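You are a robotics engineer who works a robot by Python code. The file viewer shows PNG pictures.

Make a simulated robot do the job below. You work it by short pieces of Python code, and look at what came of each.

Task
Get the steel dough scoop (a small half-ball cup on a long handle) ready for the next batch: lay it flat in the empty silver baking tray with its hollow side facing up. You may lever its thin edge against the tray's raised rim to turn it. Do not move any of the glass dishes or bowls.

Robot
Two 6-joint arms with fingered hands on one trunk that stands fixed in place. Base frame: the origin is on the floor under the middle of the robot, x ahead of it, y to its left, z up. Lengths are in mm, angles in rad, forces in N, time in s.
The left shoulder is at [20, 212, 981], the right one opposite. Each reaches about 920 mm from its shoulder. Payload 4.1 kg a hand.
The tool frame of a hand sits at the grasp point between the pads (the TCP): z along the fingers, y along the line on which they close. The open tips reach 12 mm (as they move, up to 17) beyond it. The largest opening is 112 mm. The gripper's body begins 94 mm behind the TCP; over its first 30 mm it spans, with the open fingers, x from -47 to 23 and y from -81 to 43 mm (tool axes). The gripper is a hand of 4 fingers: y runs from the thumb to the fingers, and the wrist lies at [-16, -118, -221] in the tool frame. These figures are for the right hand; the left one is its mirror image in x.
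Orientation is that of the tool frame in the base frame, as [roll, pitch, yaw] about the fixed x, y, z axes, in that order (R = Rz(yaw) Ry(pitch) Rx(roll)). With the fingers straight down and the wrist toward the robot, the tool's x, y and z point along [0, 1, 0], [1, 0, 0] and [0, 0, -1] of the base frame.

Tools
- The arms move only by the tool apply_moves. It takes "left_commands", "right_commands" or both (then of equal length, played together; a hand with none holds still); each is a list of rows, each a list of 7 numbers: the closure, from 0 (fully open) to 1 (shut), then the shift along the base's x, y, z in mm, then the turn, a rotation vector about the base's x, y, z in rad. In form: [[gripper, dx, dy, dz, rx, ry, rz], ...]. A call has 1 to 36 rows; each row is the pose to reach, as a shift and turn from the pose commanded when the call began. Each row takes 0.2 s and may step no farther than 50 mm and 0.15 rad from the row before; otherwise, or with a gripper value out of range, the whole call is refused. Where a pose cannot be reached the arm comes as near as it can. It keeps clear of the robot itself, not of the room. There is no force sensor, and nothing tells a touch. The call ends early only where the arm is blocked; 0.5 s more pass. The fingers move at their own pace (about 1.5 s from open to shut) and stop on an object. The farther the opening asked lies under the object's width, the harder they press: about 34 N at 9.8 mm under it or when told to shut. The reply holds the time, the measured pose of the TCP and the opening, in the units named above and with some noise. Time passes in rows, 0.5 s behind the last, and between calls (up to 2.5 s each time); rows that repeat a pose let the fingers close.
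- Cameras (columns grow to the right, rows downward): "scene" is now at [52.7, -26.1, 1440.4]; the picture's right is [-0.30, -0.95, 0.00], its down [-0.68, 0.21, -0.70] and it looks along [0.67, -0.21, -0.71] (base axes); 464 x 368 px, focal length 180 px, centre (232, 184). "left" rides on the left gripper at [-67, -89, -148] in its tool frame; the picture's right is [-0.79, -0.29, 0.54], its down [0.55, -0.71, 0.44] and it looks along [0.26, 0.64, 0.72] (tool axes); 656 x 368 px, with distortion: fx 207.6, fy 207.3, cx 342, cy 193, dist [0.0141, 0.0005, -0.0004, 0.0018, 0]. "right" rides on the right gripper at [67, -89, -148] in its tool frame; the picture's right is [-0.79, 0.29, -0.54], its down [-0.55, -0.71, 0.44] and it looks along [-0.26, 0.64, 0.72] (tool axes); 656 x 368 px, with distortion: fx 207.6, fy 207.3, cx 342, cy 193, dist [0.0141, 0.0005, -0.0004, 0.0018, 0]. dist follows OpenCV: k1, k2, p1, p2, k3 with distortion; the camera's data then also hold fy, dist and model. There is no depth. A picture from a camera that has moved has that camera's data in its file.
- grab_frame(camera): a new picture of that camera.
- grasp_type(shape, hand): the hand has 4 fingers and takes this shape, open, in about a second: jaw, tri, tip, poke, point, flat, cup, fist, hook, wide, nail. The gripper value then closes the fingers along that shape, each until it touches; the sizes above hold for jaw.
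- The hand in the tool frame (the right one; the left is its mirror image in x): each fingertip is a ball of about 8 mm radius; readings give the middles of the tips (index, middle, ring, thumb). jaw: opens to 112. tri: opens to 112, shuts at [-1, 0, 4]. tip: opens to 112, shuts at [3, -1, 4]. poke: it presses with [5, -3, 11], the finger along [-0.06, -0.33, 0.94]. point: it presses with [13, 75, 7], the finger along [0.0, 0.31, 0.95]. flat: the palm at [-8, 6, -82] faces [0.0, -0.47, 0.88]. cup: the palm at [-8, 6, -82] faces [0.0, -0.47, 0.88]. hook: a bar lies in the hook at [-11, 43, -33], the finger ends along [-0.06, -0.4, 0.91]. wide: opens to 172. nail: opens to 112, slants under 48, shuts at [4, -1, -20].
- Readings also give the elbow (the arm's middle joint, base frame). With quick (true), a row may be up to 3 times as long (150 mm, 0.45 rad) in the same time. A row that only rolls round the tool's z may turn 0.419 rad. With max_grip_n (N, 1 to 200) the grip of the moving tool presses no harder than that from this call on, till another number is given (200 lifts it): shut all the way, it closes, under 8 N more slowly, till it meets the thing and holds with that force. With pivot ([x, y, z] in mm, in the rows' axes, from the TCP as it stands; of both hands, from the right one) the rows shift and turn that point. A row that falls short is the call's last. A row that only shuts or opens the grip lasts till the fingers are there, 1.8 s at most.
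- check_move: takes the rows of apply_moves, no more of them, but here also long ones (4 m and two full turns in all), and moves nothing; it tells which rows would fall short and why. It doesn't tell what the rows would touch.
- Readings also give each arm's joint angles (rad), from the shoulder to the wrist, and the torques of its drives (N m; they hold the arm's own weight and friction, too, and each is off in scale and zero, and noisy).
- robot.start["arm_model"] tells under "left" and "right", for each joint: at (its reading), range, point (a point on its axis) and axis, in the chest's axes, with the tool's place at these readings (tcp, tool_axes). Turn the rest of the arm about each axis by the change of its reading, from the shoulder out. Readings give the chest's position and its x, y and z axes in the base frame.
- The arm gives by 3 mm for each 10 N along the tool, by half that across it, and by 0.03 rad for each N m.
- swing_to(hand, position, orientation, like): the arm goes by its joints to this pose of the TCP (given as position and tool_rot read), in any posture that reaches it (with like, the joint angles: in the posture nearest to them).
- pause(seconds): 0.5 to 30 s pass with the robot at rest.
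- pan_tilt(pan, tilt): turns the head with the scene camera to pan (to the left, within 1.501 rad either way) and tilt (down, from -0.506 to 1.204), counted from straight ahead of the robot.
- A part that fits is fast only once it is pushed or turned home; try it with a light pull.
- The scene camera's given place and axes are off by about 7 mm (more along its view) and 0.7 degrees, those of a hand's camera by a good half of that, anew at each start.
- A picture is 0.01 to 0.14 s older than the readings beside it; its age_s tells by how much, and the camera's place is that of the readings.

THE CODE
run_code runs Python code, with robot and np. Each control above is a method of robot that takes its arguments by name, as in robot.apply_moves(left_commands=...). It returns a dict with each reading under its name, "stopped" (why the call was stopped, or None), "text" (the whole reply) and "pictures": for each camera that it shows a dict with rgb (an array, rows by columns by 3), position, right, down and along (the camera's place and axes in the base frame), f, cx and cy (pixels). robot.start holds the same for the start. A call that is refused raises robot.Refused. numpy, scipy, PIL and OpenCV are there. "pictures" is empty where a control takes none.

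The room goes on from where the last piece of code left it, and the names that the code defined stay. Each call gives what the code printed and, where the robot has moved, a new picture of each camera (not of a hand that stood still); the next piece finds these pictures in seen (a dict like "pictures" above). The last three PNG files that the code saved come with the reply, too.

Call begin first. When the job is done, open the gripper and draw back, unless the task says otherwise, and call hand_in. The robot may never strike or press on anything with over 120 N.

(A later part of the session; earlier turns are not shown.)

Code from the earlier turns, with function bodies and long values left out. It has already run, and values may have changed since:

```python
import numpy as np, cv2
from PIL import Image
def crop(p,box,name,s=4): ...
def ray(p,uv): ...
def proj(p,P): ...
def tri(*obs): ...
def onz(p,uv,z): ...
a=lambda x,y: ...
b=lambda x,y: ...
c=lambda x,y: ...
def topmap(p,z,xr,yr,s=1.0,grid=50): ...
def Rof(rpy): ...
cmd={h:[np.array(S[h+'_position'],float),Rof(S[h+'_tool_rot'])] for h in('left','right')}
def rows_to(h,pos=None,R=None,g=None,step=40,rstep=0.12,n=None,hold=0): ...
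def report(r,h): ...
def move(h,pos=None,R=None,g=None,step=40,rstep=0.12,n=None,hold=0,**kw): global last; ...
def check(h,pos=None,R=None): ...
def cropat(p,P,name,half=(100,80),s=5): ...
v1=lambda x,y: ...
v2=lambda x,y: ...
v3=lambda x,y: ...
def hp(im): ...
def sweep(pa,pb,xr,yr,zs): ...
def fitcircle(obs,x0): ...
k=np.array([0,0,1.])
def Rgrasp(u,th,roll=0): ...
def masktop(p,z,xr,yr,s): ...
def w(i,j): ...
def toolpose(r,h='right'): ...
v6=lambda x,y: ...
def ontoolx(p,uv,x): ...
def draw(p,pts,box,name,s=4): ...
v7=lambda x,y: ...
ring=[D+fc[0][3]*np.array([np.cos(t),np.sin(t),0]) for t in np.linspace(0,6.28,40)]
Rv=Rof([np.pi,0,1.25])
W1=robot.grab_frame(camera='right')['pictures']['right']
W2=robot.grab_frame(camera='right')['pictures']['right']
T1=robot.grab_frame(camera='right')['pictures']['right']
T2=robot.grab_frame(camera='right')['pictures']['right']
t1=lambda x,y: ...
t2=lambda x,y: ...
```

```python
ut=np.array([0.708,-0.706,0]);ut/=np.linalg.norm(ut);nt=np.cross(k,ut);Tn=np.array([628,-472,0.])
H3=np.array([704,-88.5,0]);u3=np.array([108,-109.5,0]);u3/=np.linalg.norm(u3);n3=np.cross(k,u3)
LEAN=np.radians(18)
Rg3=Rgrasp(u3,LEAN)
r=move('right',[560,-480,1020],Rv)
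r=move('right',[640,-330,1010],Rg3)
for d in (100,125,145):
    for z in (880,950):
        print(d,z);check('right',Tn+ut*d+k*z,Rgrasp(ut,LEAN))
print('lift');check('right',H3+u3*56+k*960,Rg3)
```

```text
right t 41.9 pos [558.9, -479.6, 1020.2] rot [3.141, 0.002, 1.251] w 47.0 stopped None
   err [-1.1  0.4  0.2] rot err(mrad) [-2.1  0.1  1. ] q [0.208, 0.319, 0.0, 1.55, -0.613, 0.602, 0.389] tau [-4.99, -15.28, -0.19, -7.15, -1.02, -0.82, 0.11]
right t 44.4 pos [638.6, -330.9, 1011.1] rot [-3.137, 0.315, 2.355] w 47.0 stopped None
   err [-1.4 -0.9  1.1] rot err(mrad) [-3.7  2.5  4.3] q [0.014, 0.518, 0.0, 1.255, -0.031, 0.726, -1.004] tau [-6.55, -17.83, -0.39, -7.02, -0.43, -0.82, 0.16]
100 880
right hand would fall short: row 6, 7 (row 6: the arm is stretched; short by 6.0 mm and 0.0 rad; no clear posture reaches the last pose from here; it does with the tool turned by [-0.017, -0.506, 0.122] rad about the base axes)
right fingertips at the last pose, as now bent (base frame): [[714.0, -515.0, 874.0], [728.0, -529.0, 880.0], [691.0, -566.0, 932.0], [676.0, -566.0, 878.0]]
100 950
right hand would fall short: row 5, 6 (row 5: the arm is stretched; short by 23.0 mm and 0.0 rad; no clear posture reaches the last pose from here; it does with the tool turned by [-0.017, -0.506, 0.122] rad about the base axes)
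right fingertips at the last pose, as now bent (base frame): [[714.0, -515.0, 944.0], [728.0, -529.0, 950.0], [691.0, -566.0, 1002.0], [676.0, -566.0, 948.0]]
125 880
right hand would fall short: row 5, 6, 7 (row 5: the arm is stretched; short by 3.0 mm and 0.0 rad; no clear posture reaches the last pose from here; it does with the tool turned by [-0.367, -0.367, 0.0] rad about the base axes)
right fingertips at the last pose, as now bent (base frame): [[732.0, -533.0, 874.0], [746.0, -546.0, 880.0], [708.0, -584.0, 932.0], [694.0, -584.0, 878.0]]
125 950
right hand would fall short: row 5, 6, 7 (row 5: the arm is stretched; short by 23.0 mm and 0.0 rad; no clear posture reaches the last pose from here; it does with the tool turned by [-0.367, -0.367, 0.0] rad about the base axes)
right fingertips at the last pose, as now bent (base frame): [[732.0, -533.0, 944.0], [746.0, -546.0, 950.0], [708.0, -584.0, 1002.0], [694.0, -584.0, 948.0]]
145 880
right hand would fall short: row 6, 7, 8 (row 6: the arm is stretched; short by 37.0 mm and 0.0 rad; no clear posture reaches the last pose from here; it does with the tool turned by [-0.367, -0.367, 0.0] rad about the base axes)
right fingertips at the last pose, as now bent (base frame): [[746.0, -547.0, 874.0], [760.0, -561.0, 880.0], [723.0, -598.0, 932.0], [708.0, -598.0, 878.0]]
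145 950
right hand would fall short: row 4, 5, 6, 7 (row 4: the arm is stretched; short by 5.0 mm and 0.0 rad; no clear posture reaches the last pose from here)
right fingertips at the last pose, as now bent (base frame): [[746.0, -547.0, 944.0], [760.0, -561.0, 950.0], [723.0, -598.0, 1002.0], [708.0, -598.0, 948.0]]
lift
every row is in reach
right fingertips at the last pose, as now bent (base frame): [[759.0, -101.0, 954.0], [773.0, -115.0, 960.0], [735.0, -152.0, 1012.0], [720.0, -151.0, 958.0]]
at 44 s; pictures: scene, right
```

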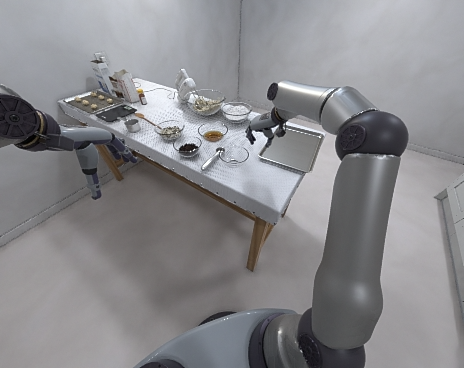

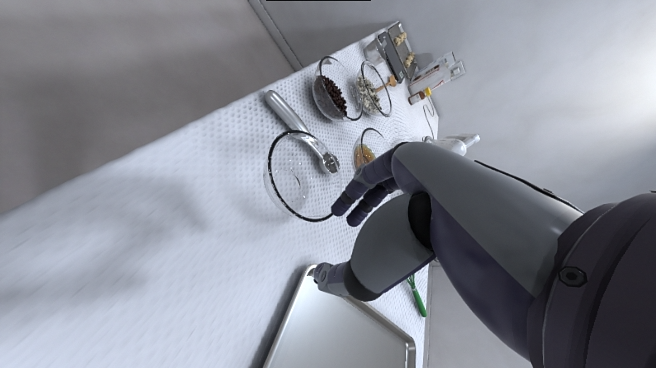

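```python
def udeg(a): return np.array([np.cos(np.radians(a)),np.sin(np.radians(a)),0])
def okm(h,pos,R):
    rows,_,_,_=rows_to(h,pos,R);t=robot.check_move(**{h+'_commands':rows})['text'];return t.split('\n')[0][:100]
for ang in (-65,-80):
  for d in (95,110,125):
    for z in (880,940):
        print(ang,d,z,okm('right',Tn+ut*d+nt*10+k*z,Rgrasp(udeg(ang),LEAN)))
```

```text
-65 95 880 every row is in reach
-65 95 940 right hand would fall short: row 6 (row 6: the arm is stretched; short by 4.0 mm and 0.0 rad; no cle
-65 110 880 right hand would fall short: row 7 (row 7: the arm is stretched; short by 7.0 mm and 0.0 rad; no cle
-65 110 940 right hand would fall short: row 6 (row 6: the arm is stretched; short by 30.0 mm and 0.035 rad; no 
-65 125 880 right hand would fall short: row 7 (row 7: the arm is stretched; short by 37.0 mm and 0.052 rad; no 
-65 125 940 right hand would fall short: row 6, 7 (row 6: the arm is stretched; short by 21.0 mm and 0.035 rad; 
-80 95 880 every row is in reach
-80 95 940 every row is in reach
-80 110 880 every row is in reach
-80 110 940 every row is in reach
-80 125 880 right hand would fall short: row 7 (row 7: the arm is stretched; short by 6.0 mm and 0.017 rad; no c
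-80 125 940 right hand would fall short: row 7 (row 7: the arm is stretched; short by 31.0 mm and 0.07 rad; no c
at 44 s; pictures: scene
```

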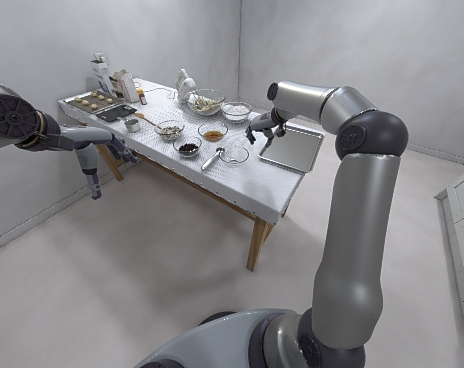

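```python
Gp=H3+u3*56
r=move('right',Gp-u3*25+k*990,Rg3)
X0=robot.grab_frame(camera='right')['pictures']['right']
r=move('right',Gp-u3*22+k*915,Rg3,step=15)
X1=robot.grab_frame(camera='right')['pictures']['right']
ax3=[H3+u3*s_+k*871 for s_ in range(0,160,20)]
draw(X0,np.array(ring+ax3),(200,100,450,368),'a.png',4)
draw(X1,np.array(ring+ax3),(200,100,450,368),'b.png',4)
# clearance model at the final pose
DISH=[(np.array([711.2,-239,914.5]),70.5),(np.array([857.5,-44.5,916]),71),(np.array([953,-195.5,915]),83)]
def rimdist(P):
    return [round(float(np.hypot(np.hypot(*(P-c_)[:2])-r_,P[2]-c_[2])),1) for c_,r_ in DISH[:2]]
for nm,pt,rad in (('thumb ip',[0,-38,-20],11),('thumb mcp',[0,-42,-45],16),('ring tip',[-26.5,-21,-45],8),('idx pip',[12,45,-35],11),('mid pip',[-11,47,-38],11),('mid prox',[-11,42,-50],12)):
    print(nm,np.array(rimdist(Gp+k*876+Rg3.apply(pt)))-rad)
```

```text
right t 46.0 pos [723.5, -110.2, 989.2] rot [-3.138, 0.313, 2.351] w 47.3 stopped None
   err [-2.3  0.4 -0.8] rot err(mrad) [-1.6  3.2  0.6] q [-0.319, 0.874, 0.0, 0.963, -0.333, 0.724, -0.497] tau [-7.47, -21.27, -0.63, -7.01, -0.76, -0.97, 0.1]
right t 47.5 pos [727.4, -112.1, 915.4] rot [-3.141, 0.312, 2.352] w 47.3 stopped None
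   err [-0.5  0.6  0.4] rot err(mrad) [1.1 1.9 2.5] q [-0.271, 0.908, 0.0, 1.154, -0.405, 0.496, -0.433] tau [-8.14, -21.41, -0.09, -6.76, -0.9, -1.02, 0.19]
thumb ip [ 15.4 100.2]
thumb mcp [ 5.3 98.4]
ring tip [16.3 83.1]
idx pip [84.3 23.9]
mid pip [76.9 13.7]
mid prox [73.5 20.3]
at 48 s; pictures: scene, right, a.png, b.png
```

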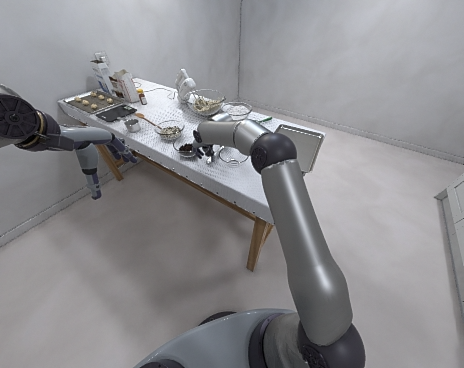

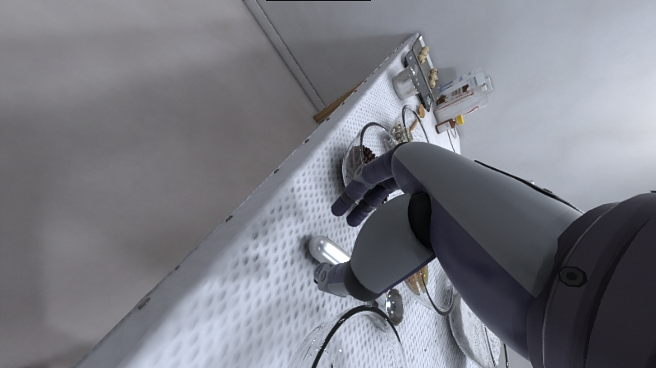

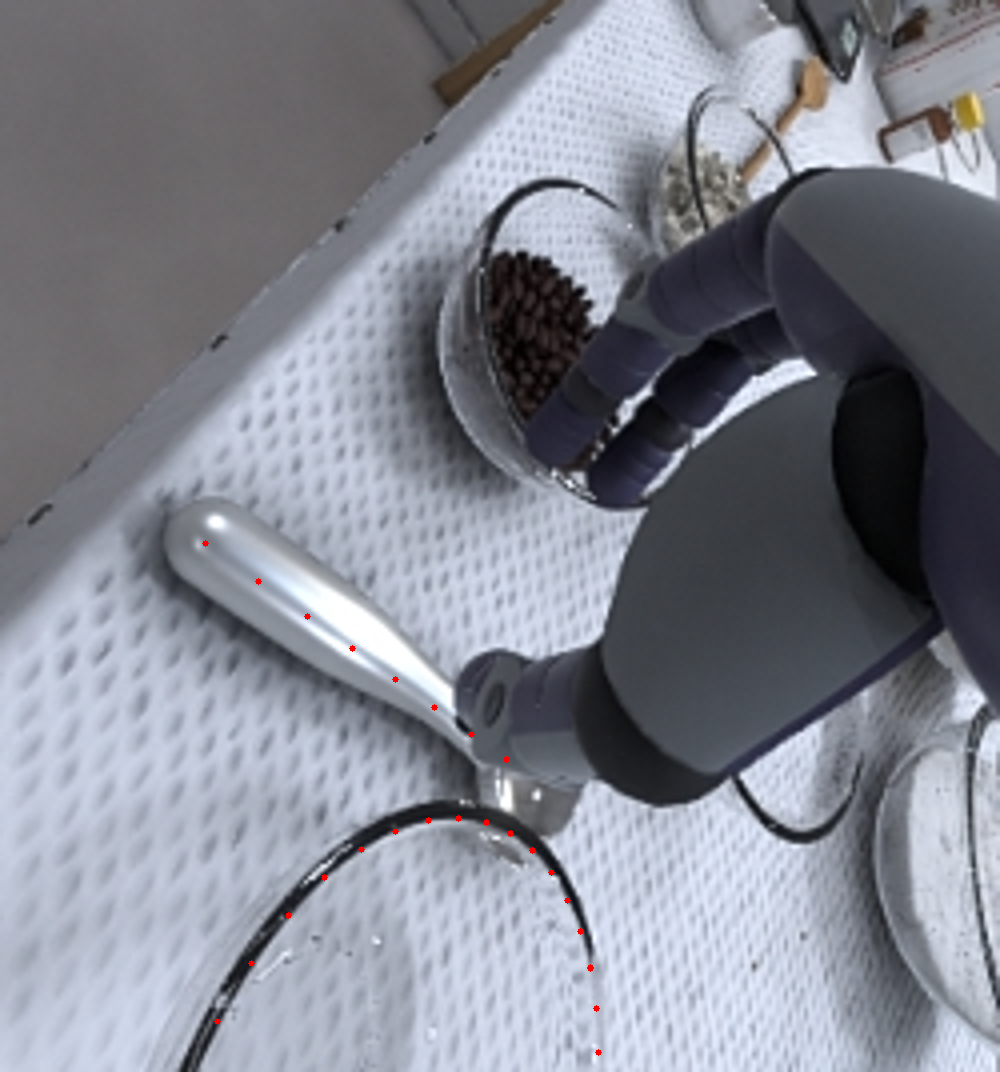

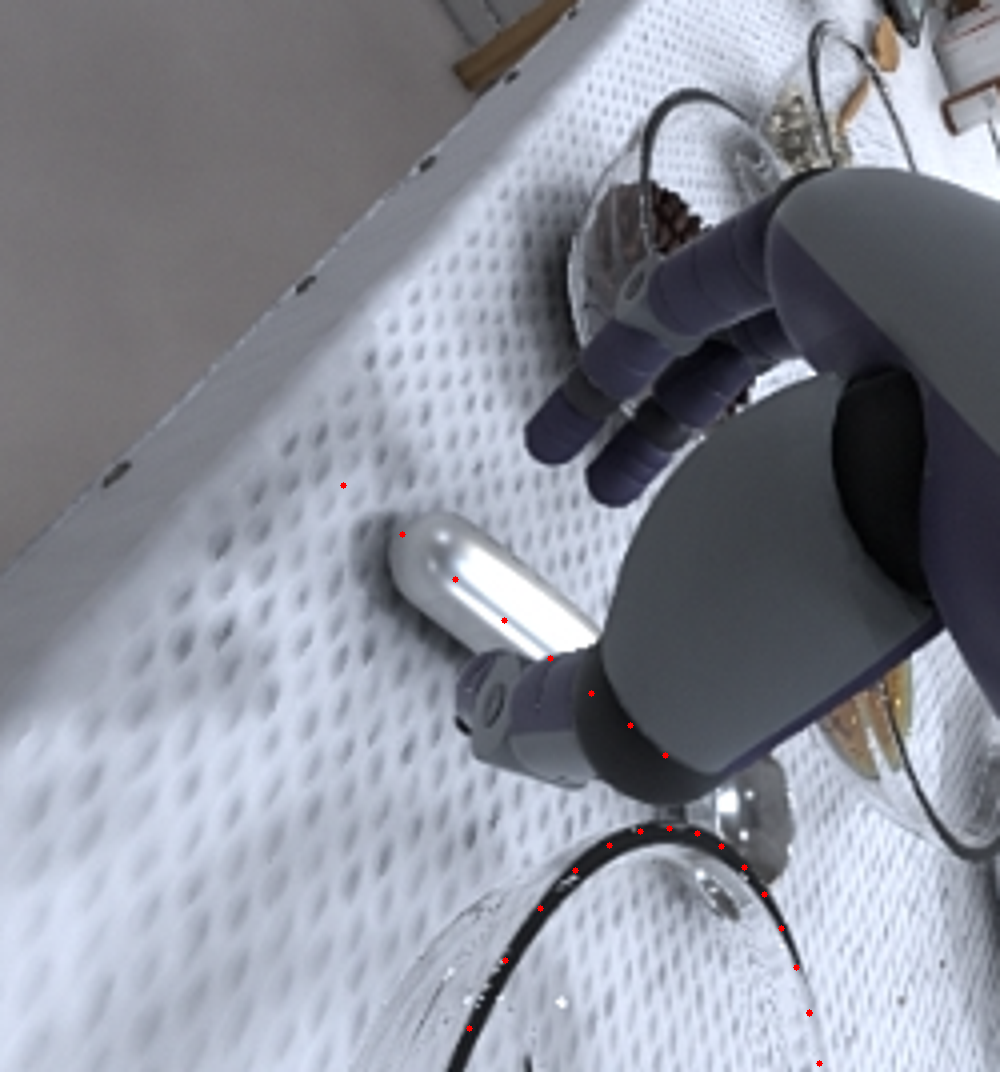

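```python
X2=robot.grab_frame(camera='right')['pictures']['right']
sA=robot.grab_frame(camera='scene')['pictures']['scene']
draw(X2,np.array(ring+ax3),(200,100,450,368),'a.png',4)
r=move('right',Gp-u3*25+k*990,Rg3,step=20)
X3=robot.grab_frame(camera='right')['pictures']['right']
draw(X3,np.array(ring+ax3),(200,100,450,368),'b.png',4)
r=move('right',[700,-200,1010],Rv)
W3=robot.grab_frame(camera='right')['pictures']['right']
Image.fromarray(topmap(W3,871,(660,890),(-290,-50),4.0,10)).save('c.png')
```

```text
right t 48.9 pos [724.7, -111.4, 990.2] rot [-3.141, 0.312, 2.353] w 47.3 stopped None
   err [-1.1 -0.8  0.2] rot err(mrad) [1.1 1.9 3.5] q [-0.318, 0.876, 0.0, 0.955, -0.326, 0.728, -0.506] tau [-7.91, -20.56, -0.49, -7.16, -0.88, -1.04, 0.18]
right t 51.3 pos [698.6, -199.2, 1009.8] rot [-3.139, 0.0, 1.253] w 47.3 stopped None
   err [-1.4  0.8 -0.2] rot err(mrad) [0.8 2.5 3. ] q [-0.276, 0.75, 0.0, 1.19, -0.88, 0.871, 0.956] tau [-8.33, -18.95, -0.19, -7.38, -1.47, -0.53, 0.09]
at 51 s; pictures: scene, right, a.png, b.png, c.png
```

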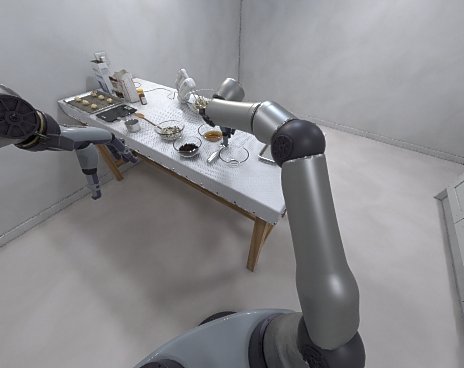

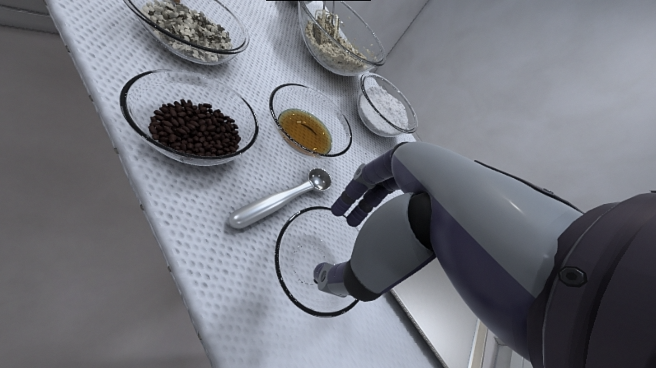

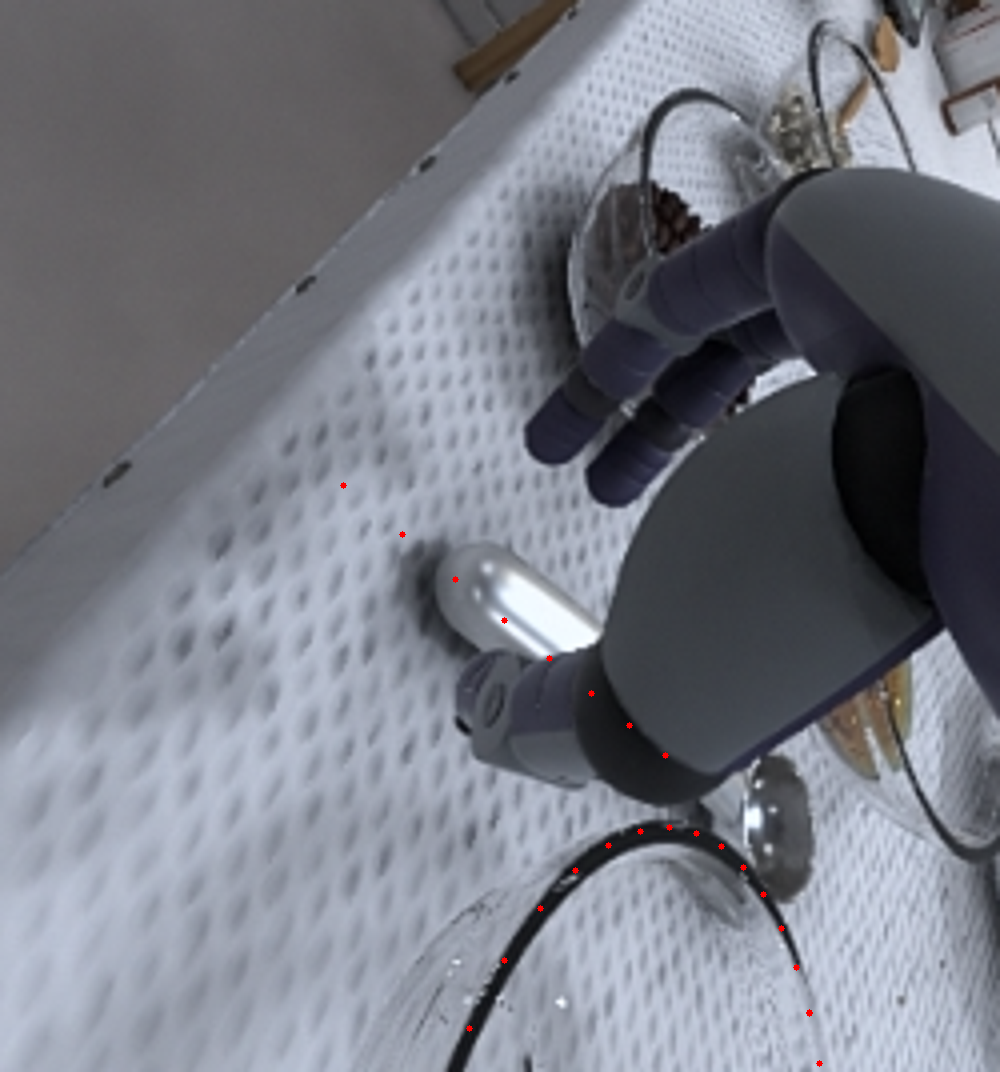

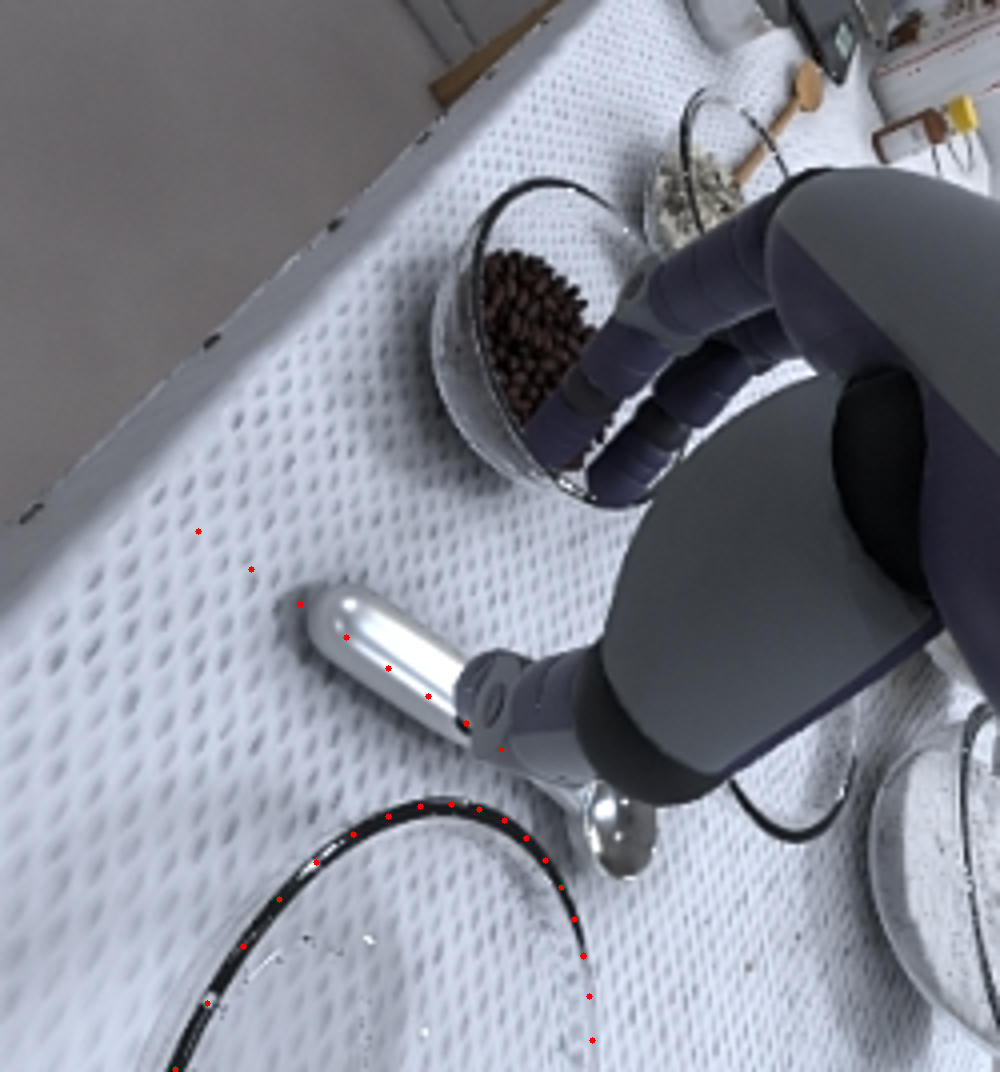

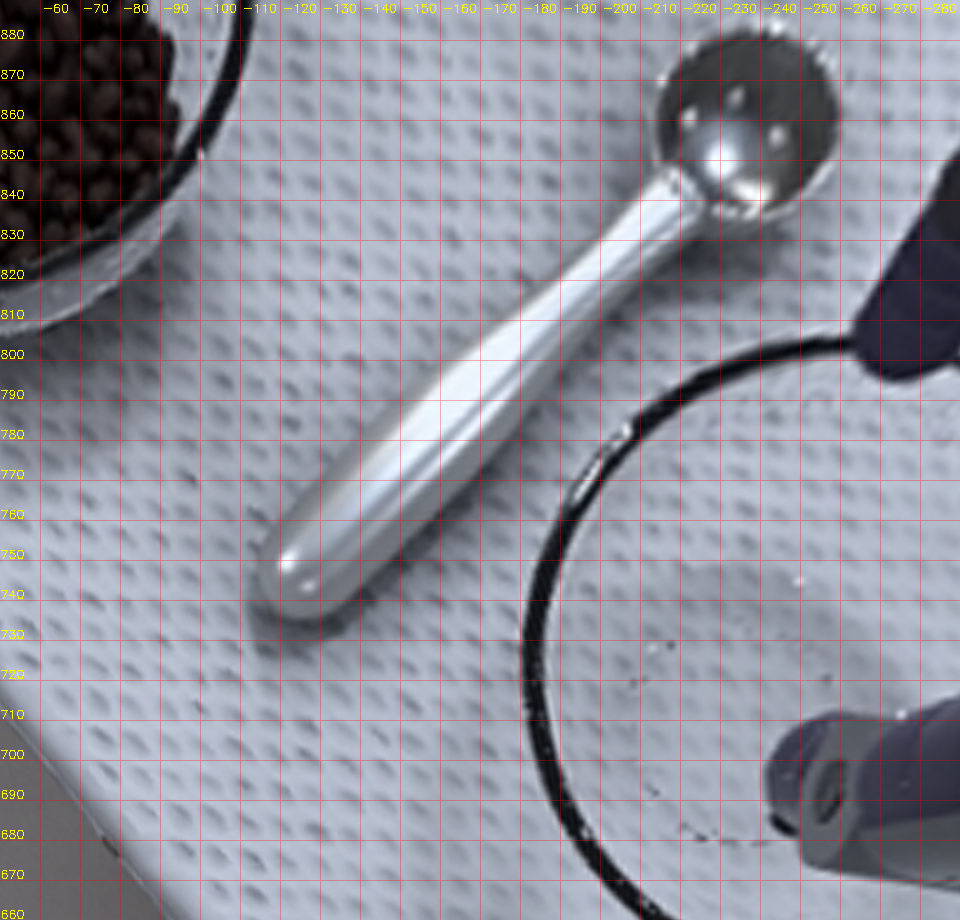

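```python
robot.pause(seconds=3)
W4=robot.grab_frame(camera='right')['pictures']['right']
A=topmap(W3,871,(660,890),(-290,-50),4.0,0);B=topmap(W4,871,(660,890),(-290,-50),4.0,10)
Image.fromarray(B).save('a.png')
A=topmap(W1,914,(600,1100),(-350,60),2.0,0);B=topmap(W4,914,(600,1100),(-350,60),2.0,0)
ga=cv2.cvtColor(A,cv2.COLOR_RGB2GRAY).astype(float);gb=cv2.cvtColor(B,cv2.COLOR_RGB2GRAY).astype(float);gb*=ga.mean()/gb.mean()
Image.fromarray(np.clip(np.dstack([ga,gb,gb]),0,255).astype(np.uint8)).save('b.png')
H4=np.array([747,-125,0.]);u4=udeg(-44.7);n4=np.cross(k,u4)
for lean in (23,30):
  Rg4=Rgrasp(u4,np.radians(lean))
  for nm,pt,rad in (('thumb ip',[0,-35,-20],11),('thumb mcp',[0,-40,-45],16),('ring tip',[-26.5,-21,-45],8),('idx pip',[12,42,-35],11),('mid pip',[-11,44,-38],11),('mid prox',[-11,42,-50],12)):
    print(lean,nm,np.array(rimdist(H4+u4*11+k*877+Rg4.apply(pt)))-rad)
```

```text
23 thumb ip [14.8 91.1]
23 thumb mcp [ 4.1 90.3]
23 ring tip [18.5 78. ]
23 idx pip [82.3 19.8]
23 mid pip [76.4 10.3]
23 mid prox [75.9 14.7]
30 thumb ip [16.5 91.5]
30 thumb mcp [ 7.2 91.1]
30 ring tip [21.1 78.3]
30 idx pip [84.  22.2]
30 mid pip [77.9 11.2]
30 mid prox [77.8 15.4]
at 54 s; pictures: scene, a.png, b.png
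```

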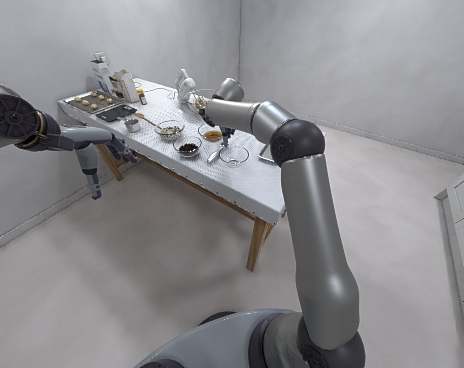

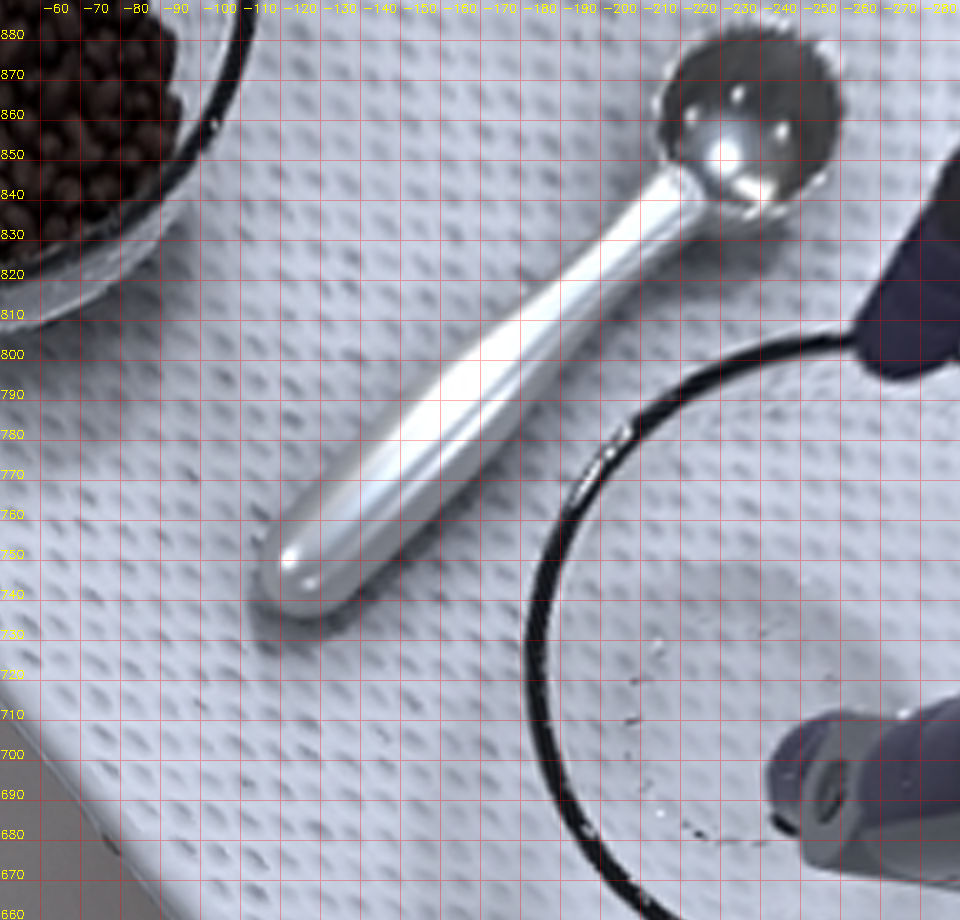

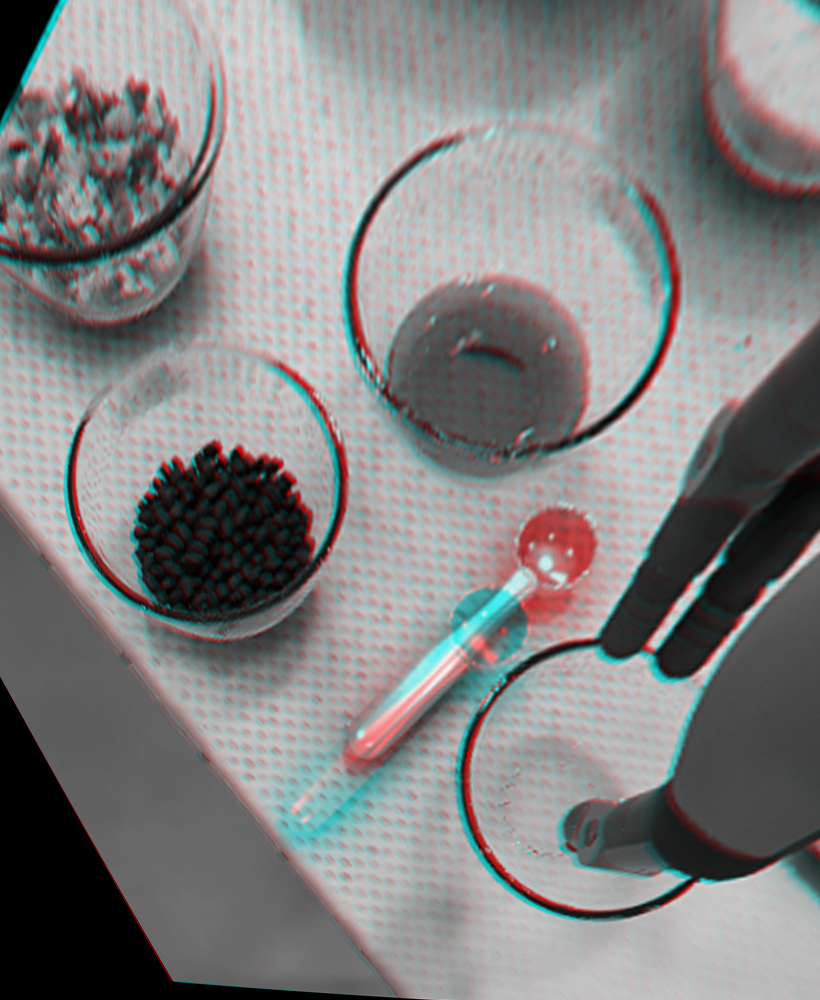

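```python
Rg4=Rgrasp(u4,np.radians(26))
r=move('right',H4-u4*35+k*990,Rg4,g=0.62)
r=move('right',H4-u4*25+k*905,Rg4,step=15)
X4=robot.grab_frame(camera='right')['pictures']['right']
ax4=[H4+u4*s_+k*871 for s_ in range(0,160,20)]
ringc=[DISH[1][0]+68.2*np.array([np.cos(t),np.sin(t),0]) for t in np.linspace(0,6.28,40)]
draw(X4,np.array(ring+ringc+ax4),(200,100,450,368),'a.png',4)
```

```text
right t 56.6 pos [722.1, -100.2, 991.6] rot [-3.139, 0.456, 2.365] w 43.0 stopped None
   err [-0.   0.2  1.6] rot err(mrad) [-3.2  0.1  2.4] q [-0.356, 0.808, 0.0, 1.222, -0.658, 0.52, -0.25] tau [-7.6, -19.87, -0.02, -7.02, -0.89, -1.07, 0.19]
right t 58.1 pos [726.1, -105.7, 906.5] rot [-3.14, 0.452, 2.363] w 43.0 stopped None
   err [-3.1  1.7  1.5] rot err(mrad) [0.2 2.3 0.9] q [-0.262, 0.864, 0.0, 1.428, -1.063, 0.286, 0.133] tau [-7.61, -20.54, -0.27, -6.67, -0.88, -0.83, 0.22]
at 58 s; pictures: scene, right, a.png
```

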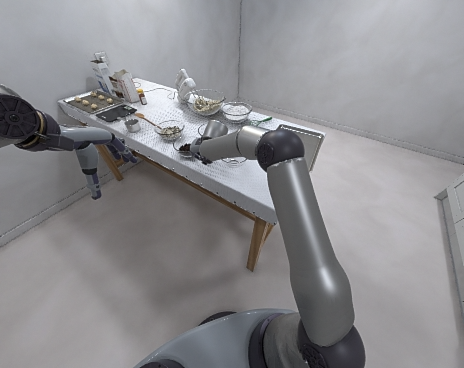

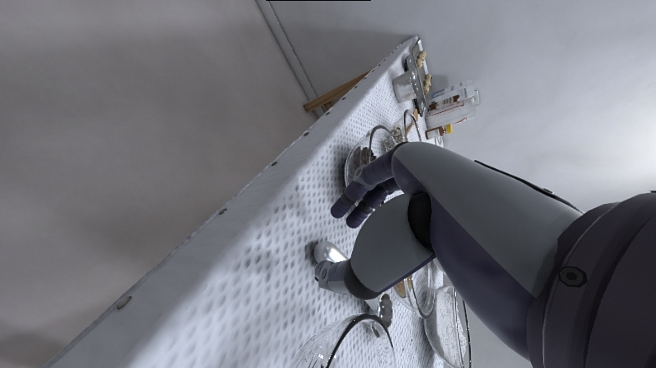

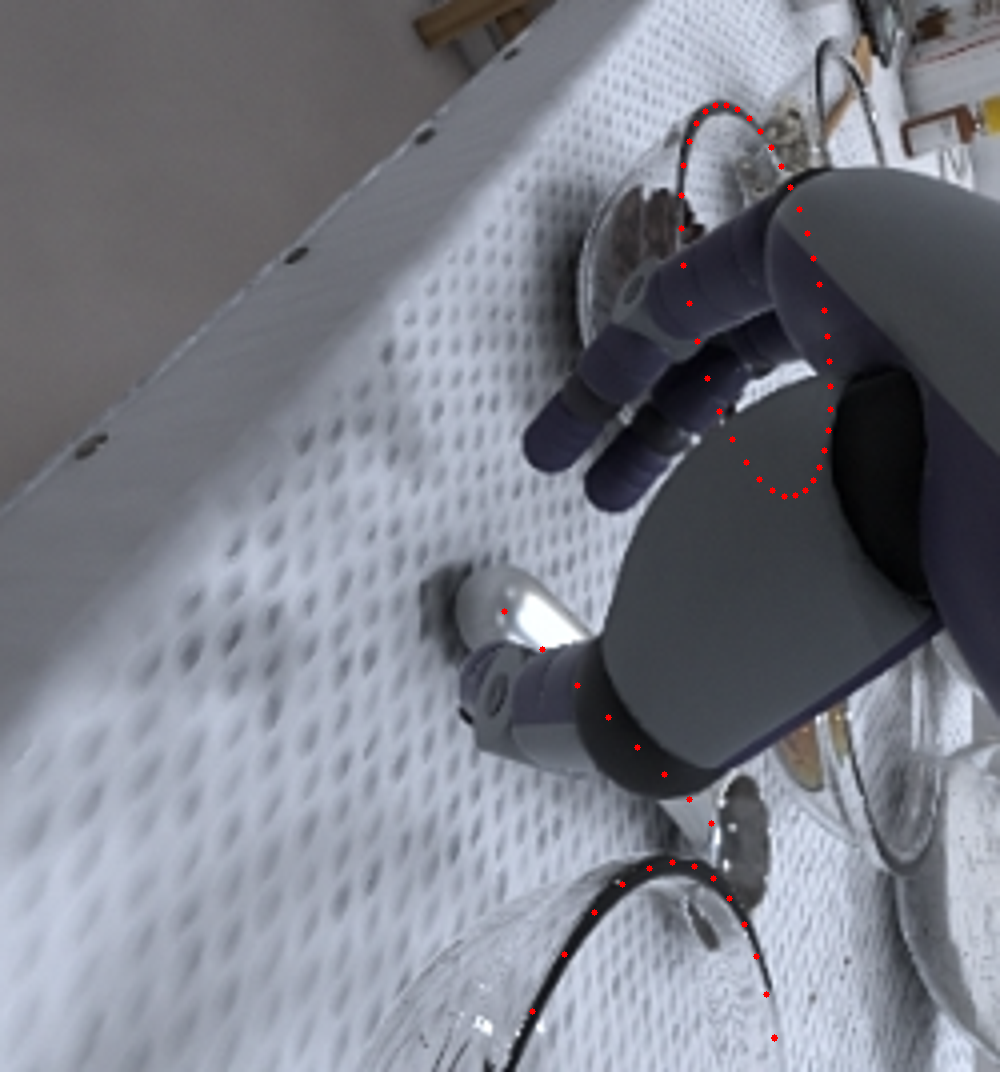

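```python
r=move('right',H4-u4*15+k*879,Rg4,step=7)
X5=robot.grab_frame(camera='right')['pictures']['right']
draw(X5,np.array(ring+ringc+ax4),(250,130,450,368),'a.png',4)
r=move('right',H4+u4*0+k*878,Rg4,step=4)
X6=robot.grab_frame(camera='right')['pictures']['right']
draw(X6,np.array(ring+ringc+ax4),(250,130,450,368),'b.png',4)
```

```text
right t 59.5 pos [733.3, -113.8, 879.8] rot [-3.14, 0.452, 2.363] w 43.0 stopped None
   err [-3.   0.6  0.8] rot err(mrad) [0.2 2.3 0.9] q [-0.215, 0.902, 0.0, 1.443, -1.222, 0.234, 0.264] tau [-7.73, -21.23, -0.3, -6.46, -0.74, -0.72, 0.24]
right t 60.5 pos [745.8, -124.7, 877.6] rot [3.14, 0.452, 2.362] w 43.0 stopped None
   err [-1.2  0.3 -0.4] rot err(mrad) [2.3 0.3 1.3] q [-0.213, 0.93, 0.0, 1.36, -1.012, 0.255, 0.049] tau [-8.47, -21.67, -0.05, -7.11, -0.8, -0.73, 0.24]
at 61 s; pictures: scene, right, a.png, b.png
```

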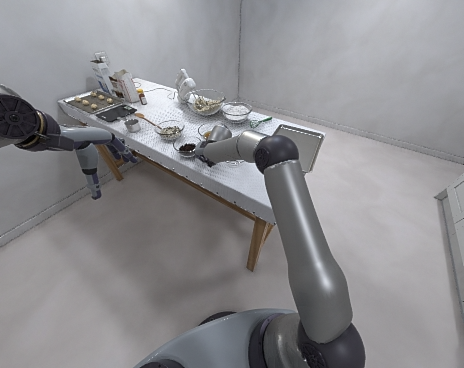

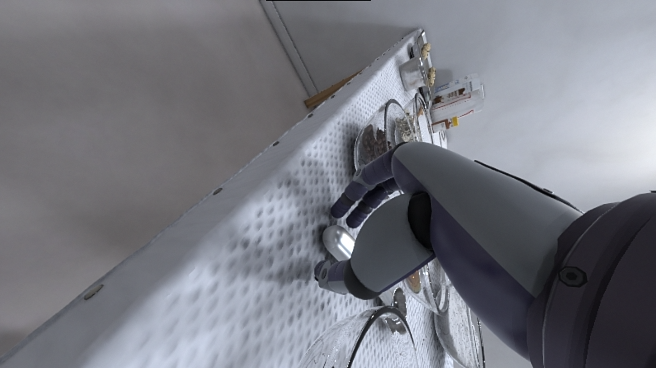

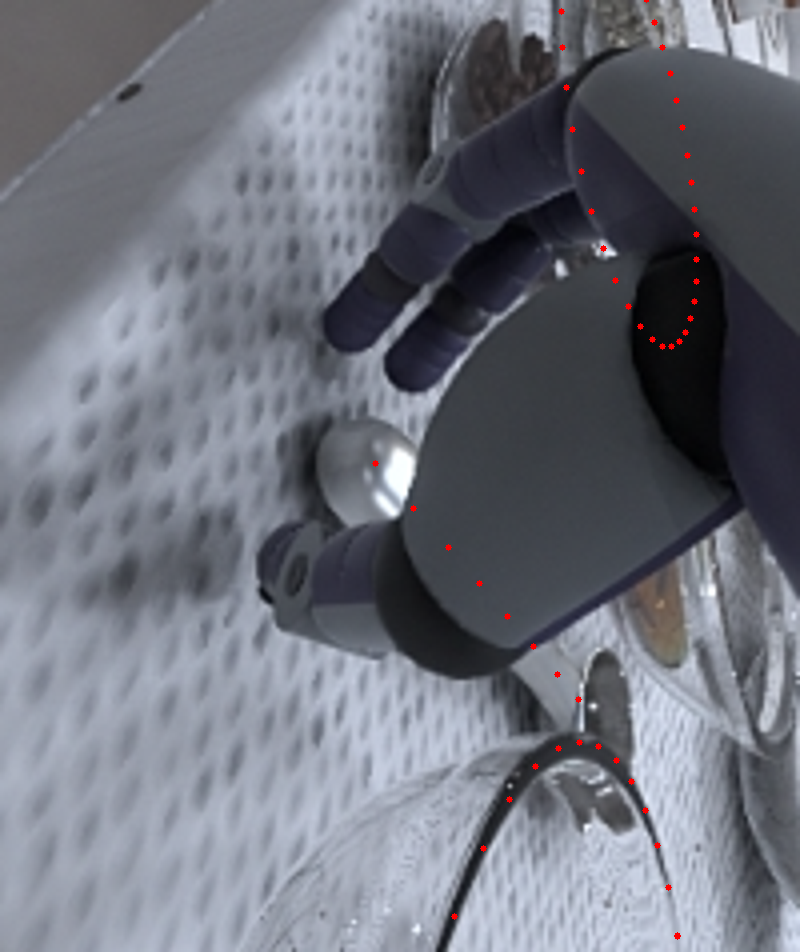

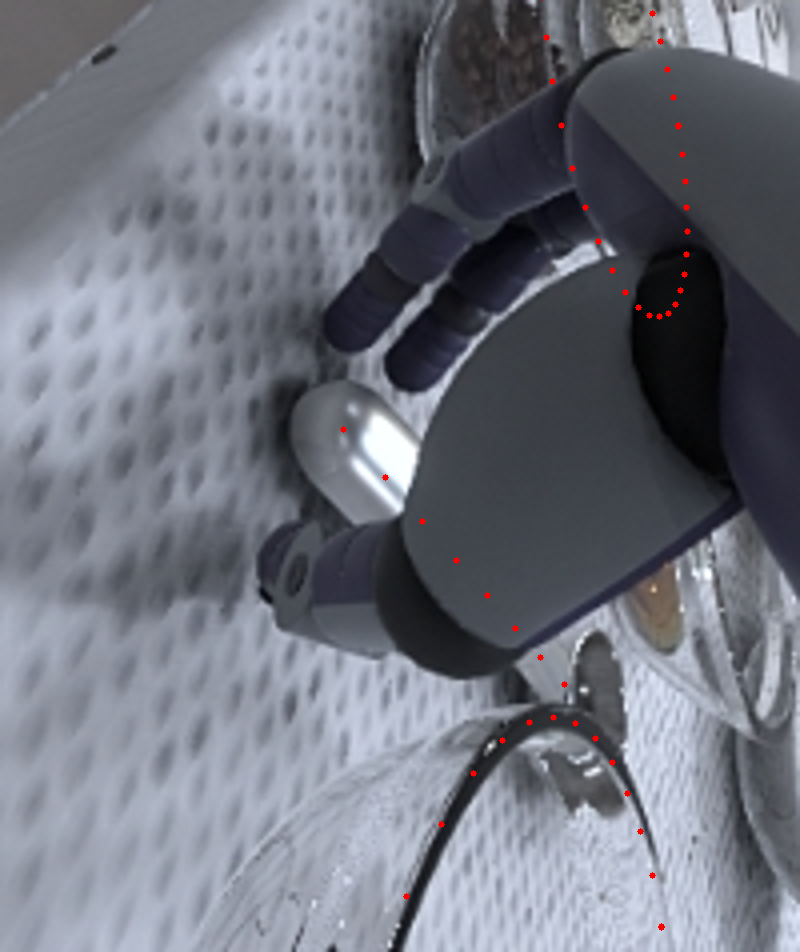

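```python
r=move('right',H4+u4*10.5+n4*0.5+k*877,Rg4,step=4)
X7=robot.grab_frame(camera='right')['pictures']['right']
draw(X7,np.array(ring+ax4),(250,130,450,368),'a.png',4)
r=move('right',g=0.72,hold=1,max_grip_n=6)
r=move('right',g=1.0,hold=2,max_grip_n=6)
r=move('right',g=1.0,hold=1,max_grip_n=22);print(r['right_fingertips'])
X8=robot.grab_frame(camera='right')['pictures']['right']
draw(X8,np.array(ring+ax4),(250,130,450,368),'b.png',4)
```

```text
right t 61.6 pos [753.2, -131.8, 877.4] rot [3.14, 0.452, 2.361] w 43.0 stopped None
   err [-1.6  0.2  0.4] rot err(mrad) [2.3 0.3 0.3] q [-0.213, 0.953, 0.0, 1.285, -0.862, 0.286, -0.108] tau [-8.5, -21.83, -0.49, -6.82, -0.89, -0.82, 0.22]
right t 62.8 pos [753.2, -131.8, 877.4] rot [3.14, 0.453, 2.361] w 31.9 stopped None
   err [-1.6  0.2  0.4] rot err(mrad) [ 1.6 -0.4  0.3] q [-0.211, 0.951, 0.0, 1.286, -0.866, 0.286, -0.105] tau [-8.63, -21.97, -0.11, -6.58, -0.8, -0.85, 0.18]
right t 64.5 pos [753.2, -131.7, 877.4] rot [3.141, 0.454, 2.362] w 19.2 stopped None
   err [-1.6  0.3  0.4] rot err(mrad) [ 0.2 -0.5  0.8] q [-0.211, 0.951, 0.0, 1.286, -0.866, 0.286, -0.105] tau [-8.03, -21.68, -0.63, -6.93, -0.85, -0.86, 0.1]
right t 65.1 pos [753.1, -131.7, 877.5] rot [3.141, 0.454, 2.362] w 17.7 stopped None
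   err [-1.7  0.3  0.5] rot err(mrad) [ 0.2 -0.5  0.8] q [-0.213, 0.951, 0.0, 1.286, -0.866, 0.286, -0.106] tau [-8.04, -21.64, -0.17, -6.36, -0.86, -0.7, 0.19]
[[7.6, 15.7, 5.1], [-10.2, 16.7, 4.5], [-28.0, -24.1, -62.6], [0.0, -19.9, 2.7]]
at 65 s; pictures: scene, right, a.png, b.png
```

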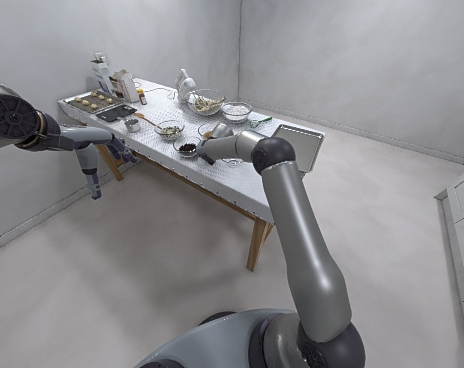

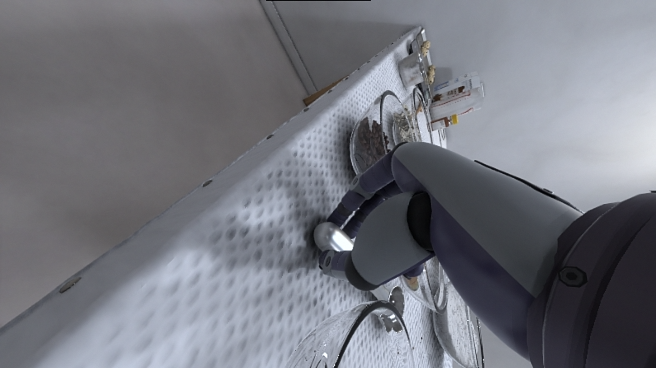

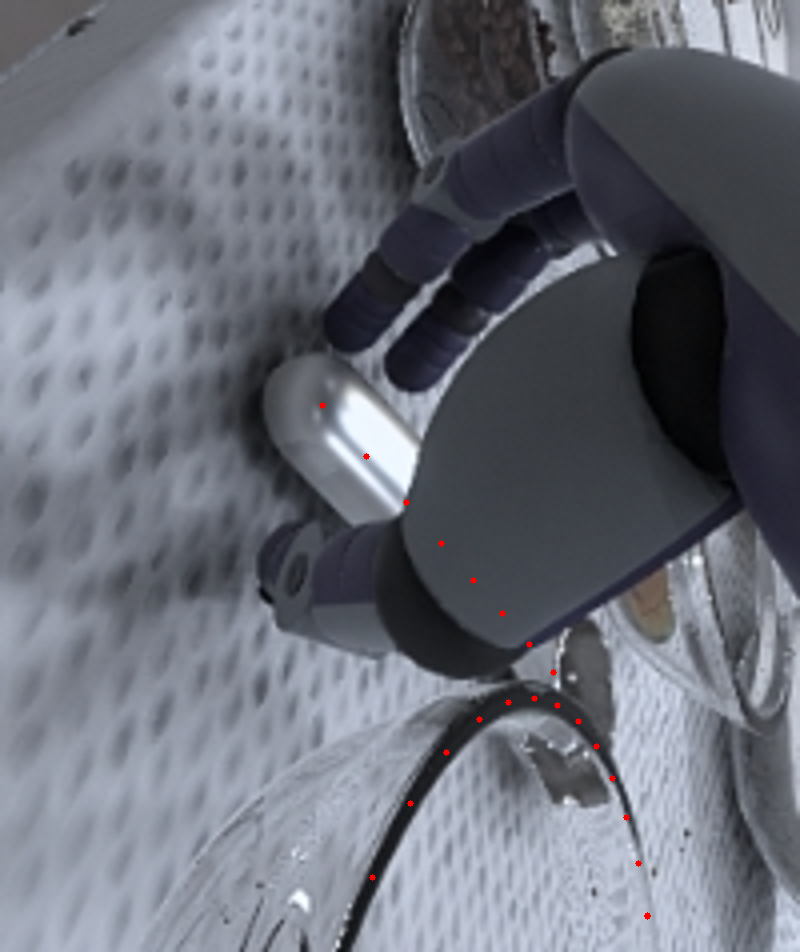

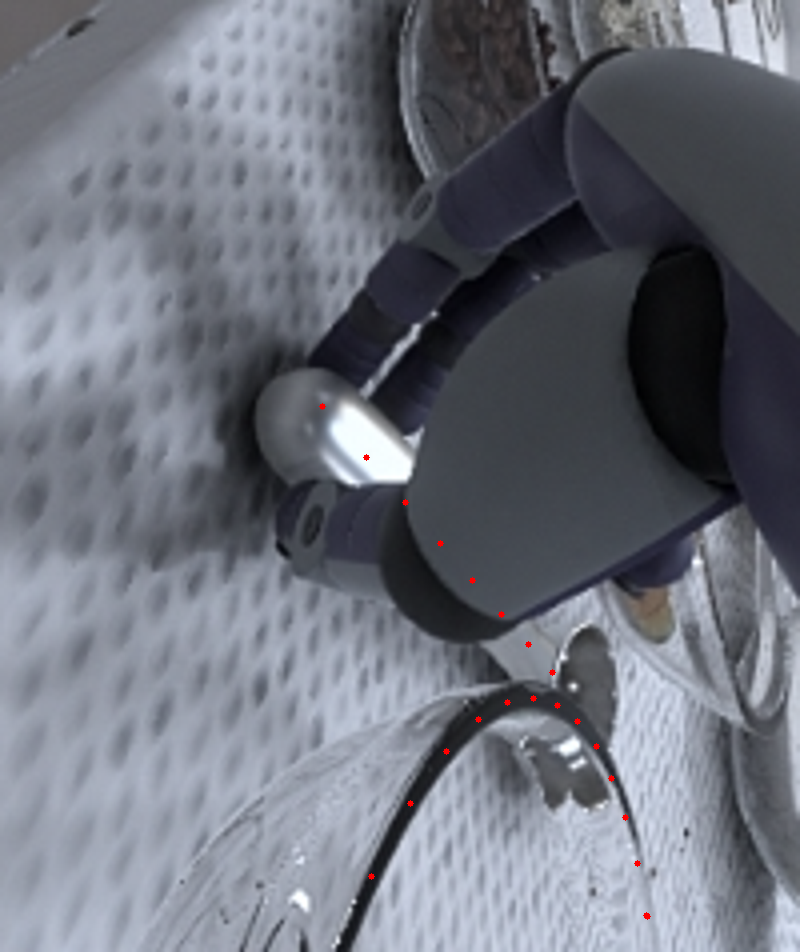

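```python
H5=H4-u4*55+n4*0
r=move('right',cmd['right'][0]+k*2)
r=move('right',H5+u4*10.5+n4*0.5+k*879,step=6)
r=move('right',H5+u4*10.5+n4*0.5+k*876.5,step=2)
r=move('right',g=0.82,hold=1,max_grip_n=6)
r=move('right',g=0.60,hold=4)
X9=robot.grab_frame(camera='right')['pictures']['right']
ax5=[H5+u4*s_+k*871 for s_ in range(0,160,20)]
draw(X9,np.array(ring+ax5),(250,130,450,368),'a.png',4)
```

```text
right t 65.5 pos [752.6, -132.0, 878.3] rot [-3.14, 0.453, 2.363] w 16.9 stopped None
   err [-2.2  0.  -0.7] rot err(mrad) [-0.5  1.6  0.9] q [-0.213, 0.951, 0.0, 1.286, -0.86, 0.288, -0.112] tau [-8.55, -21.97, -0.14, -7.19, -0.79, -0.9, 0.12]
right t 68.0 pos [714.3, -93.2, 879.3] rot [-3.141, 0.454, 2.363] w 16.8 stopped None
   err [-1.4  0.1  0.3] rot err(mrad) [-0.5  0.2  1.3] q [-0.222, 0.867, 0.0, 1.555, -1.55, 0.223, 0.606] tau [-8.27, -20.91, -0.41, -6.82, -0.43, -0.46, 0.12]
right t 68.6 pos [714.9, -92.5, 878.0] rot [-3.141, 0.454, 2.365] w 16.8 stopped None
   err [-0.8  0.8  1.5] rot err(mrad) [-0.5  0.2  3.3] q [-0.218, 0.871, 0.0, 1.555, -1.566, 0.222, 0.62] tau [-7.3, -19.64, -0.33, -5.37, -0.43, -0.27, 0.19]
right t 69.2 pos [714.6, -92.3, 877.8] rot [3.141, 0.455, 2.362] w 19.7 stopped None
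   err [-1.1  1.   1.3] rot err(mrad) [-0.5 -1.2  0.8] q [-0.218, 0.871, 0.0, 1.555, -1.566, 0.222, 0.62] tau [-7.06, -18.95, -0.36, -6.03, -0.48, -0.27, 0.2]
right t 70.9 pos [715.5, -93.4, 876.8] rot [3.14, 0.452, 2.36] w 46.7 stopped None
   err [-0.2 -0.1  0.3] rot err(mrad) [ 2.3  0.3 -0.7] q [-0.216, 0.871, 0.0, 1.557, -1.576, 0.218, 0.63] tau [-6.96, -19.66, -0.44, -6.03, -0.48, -0.24, 0.16]
at 71 s; pictures: scene, right, a.png
```

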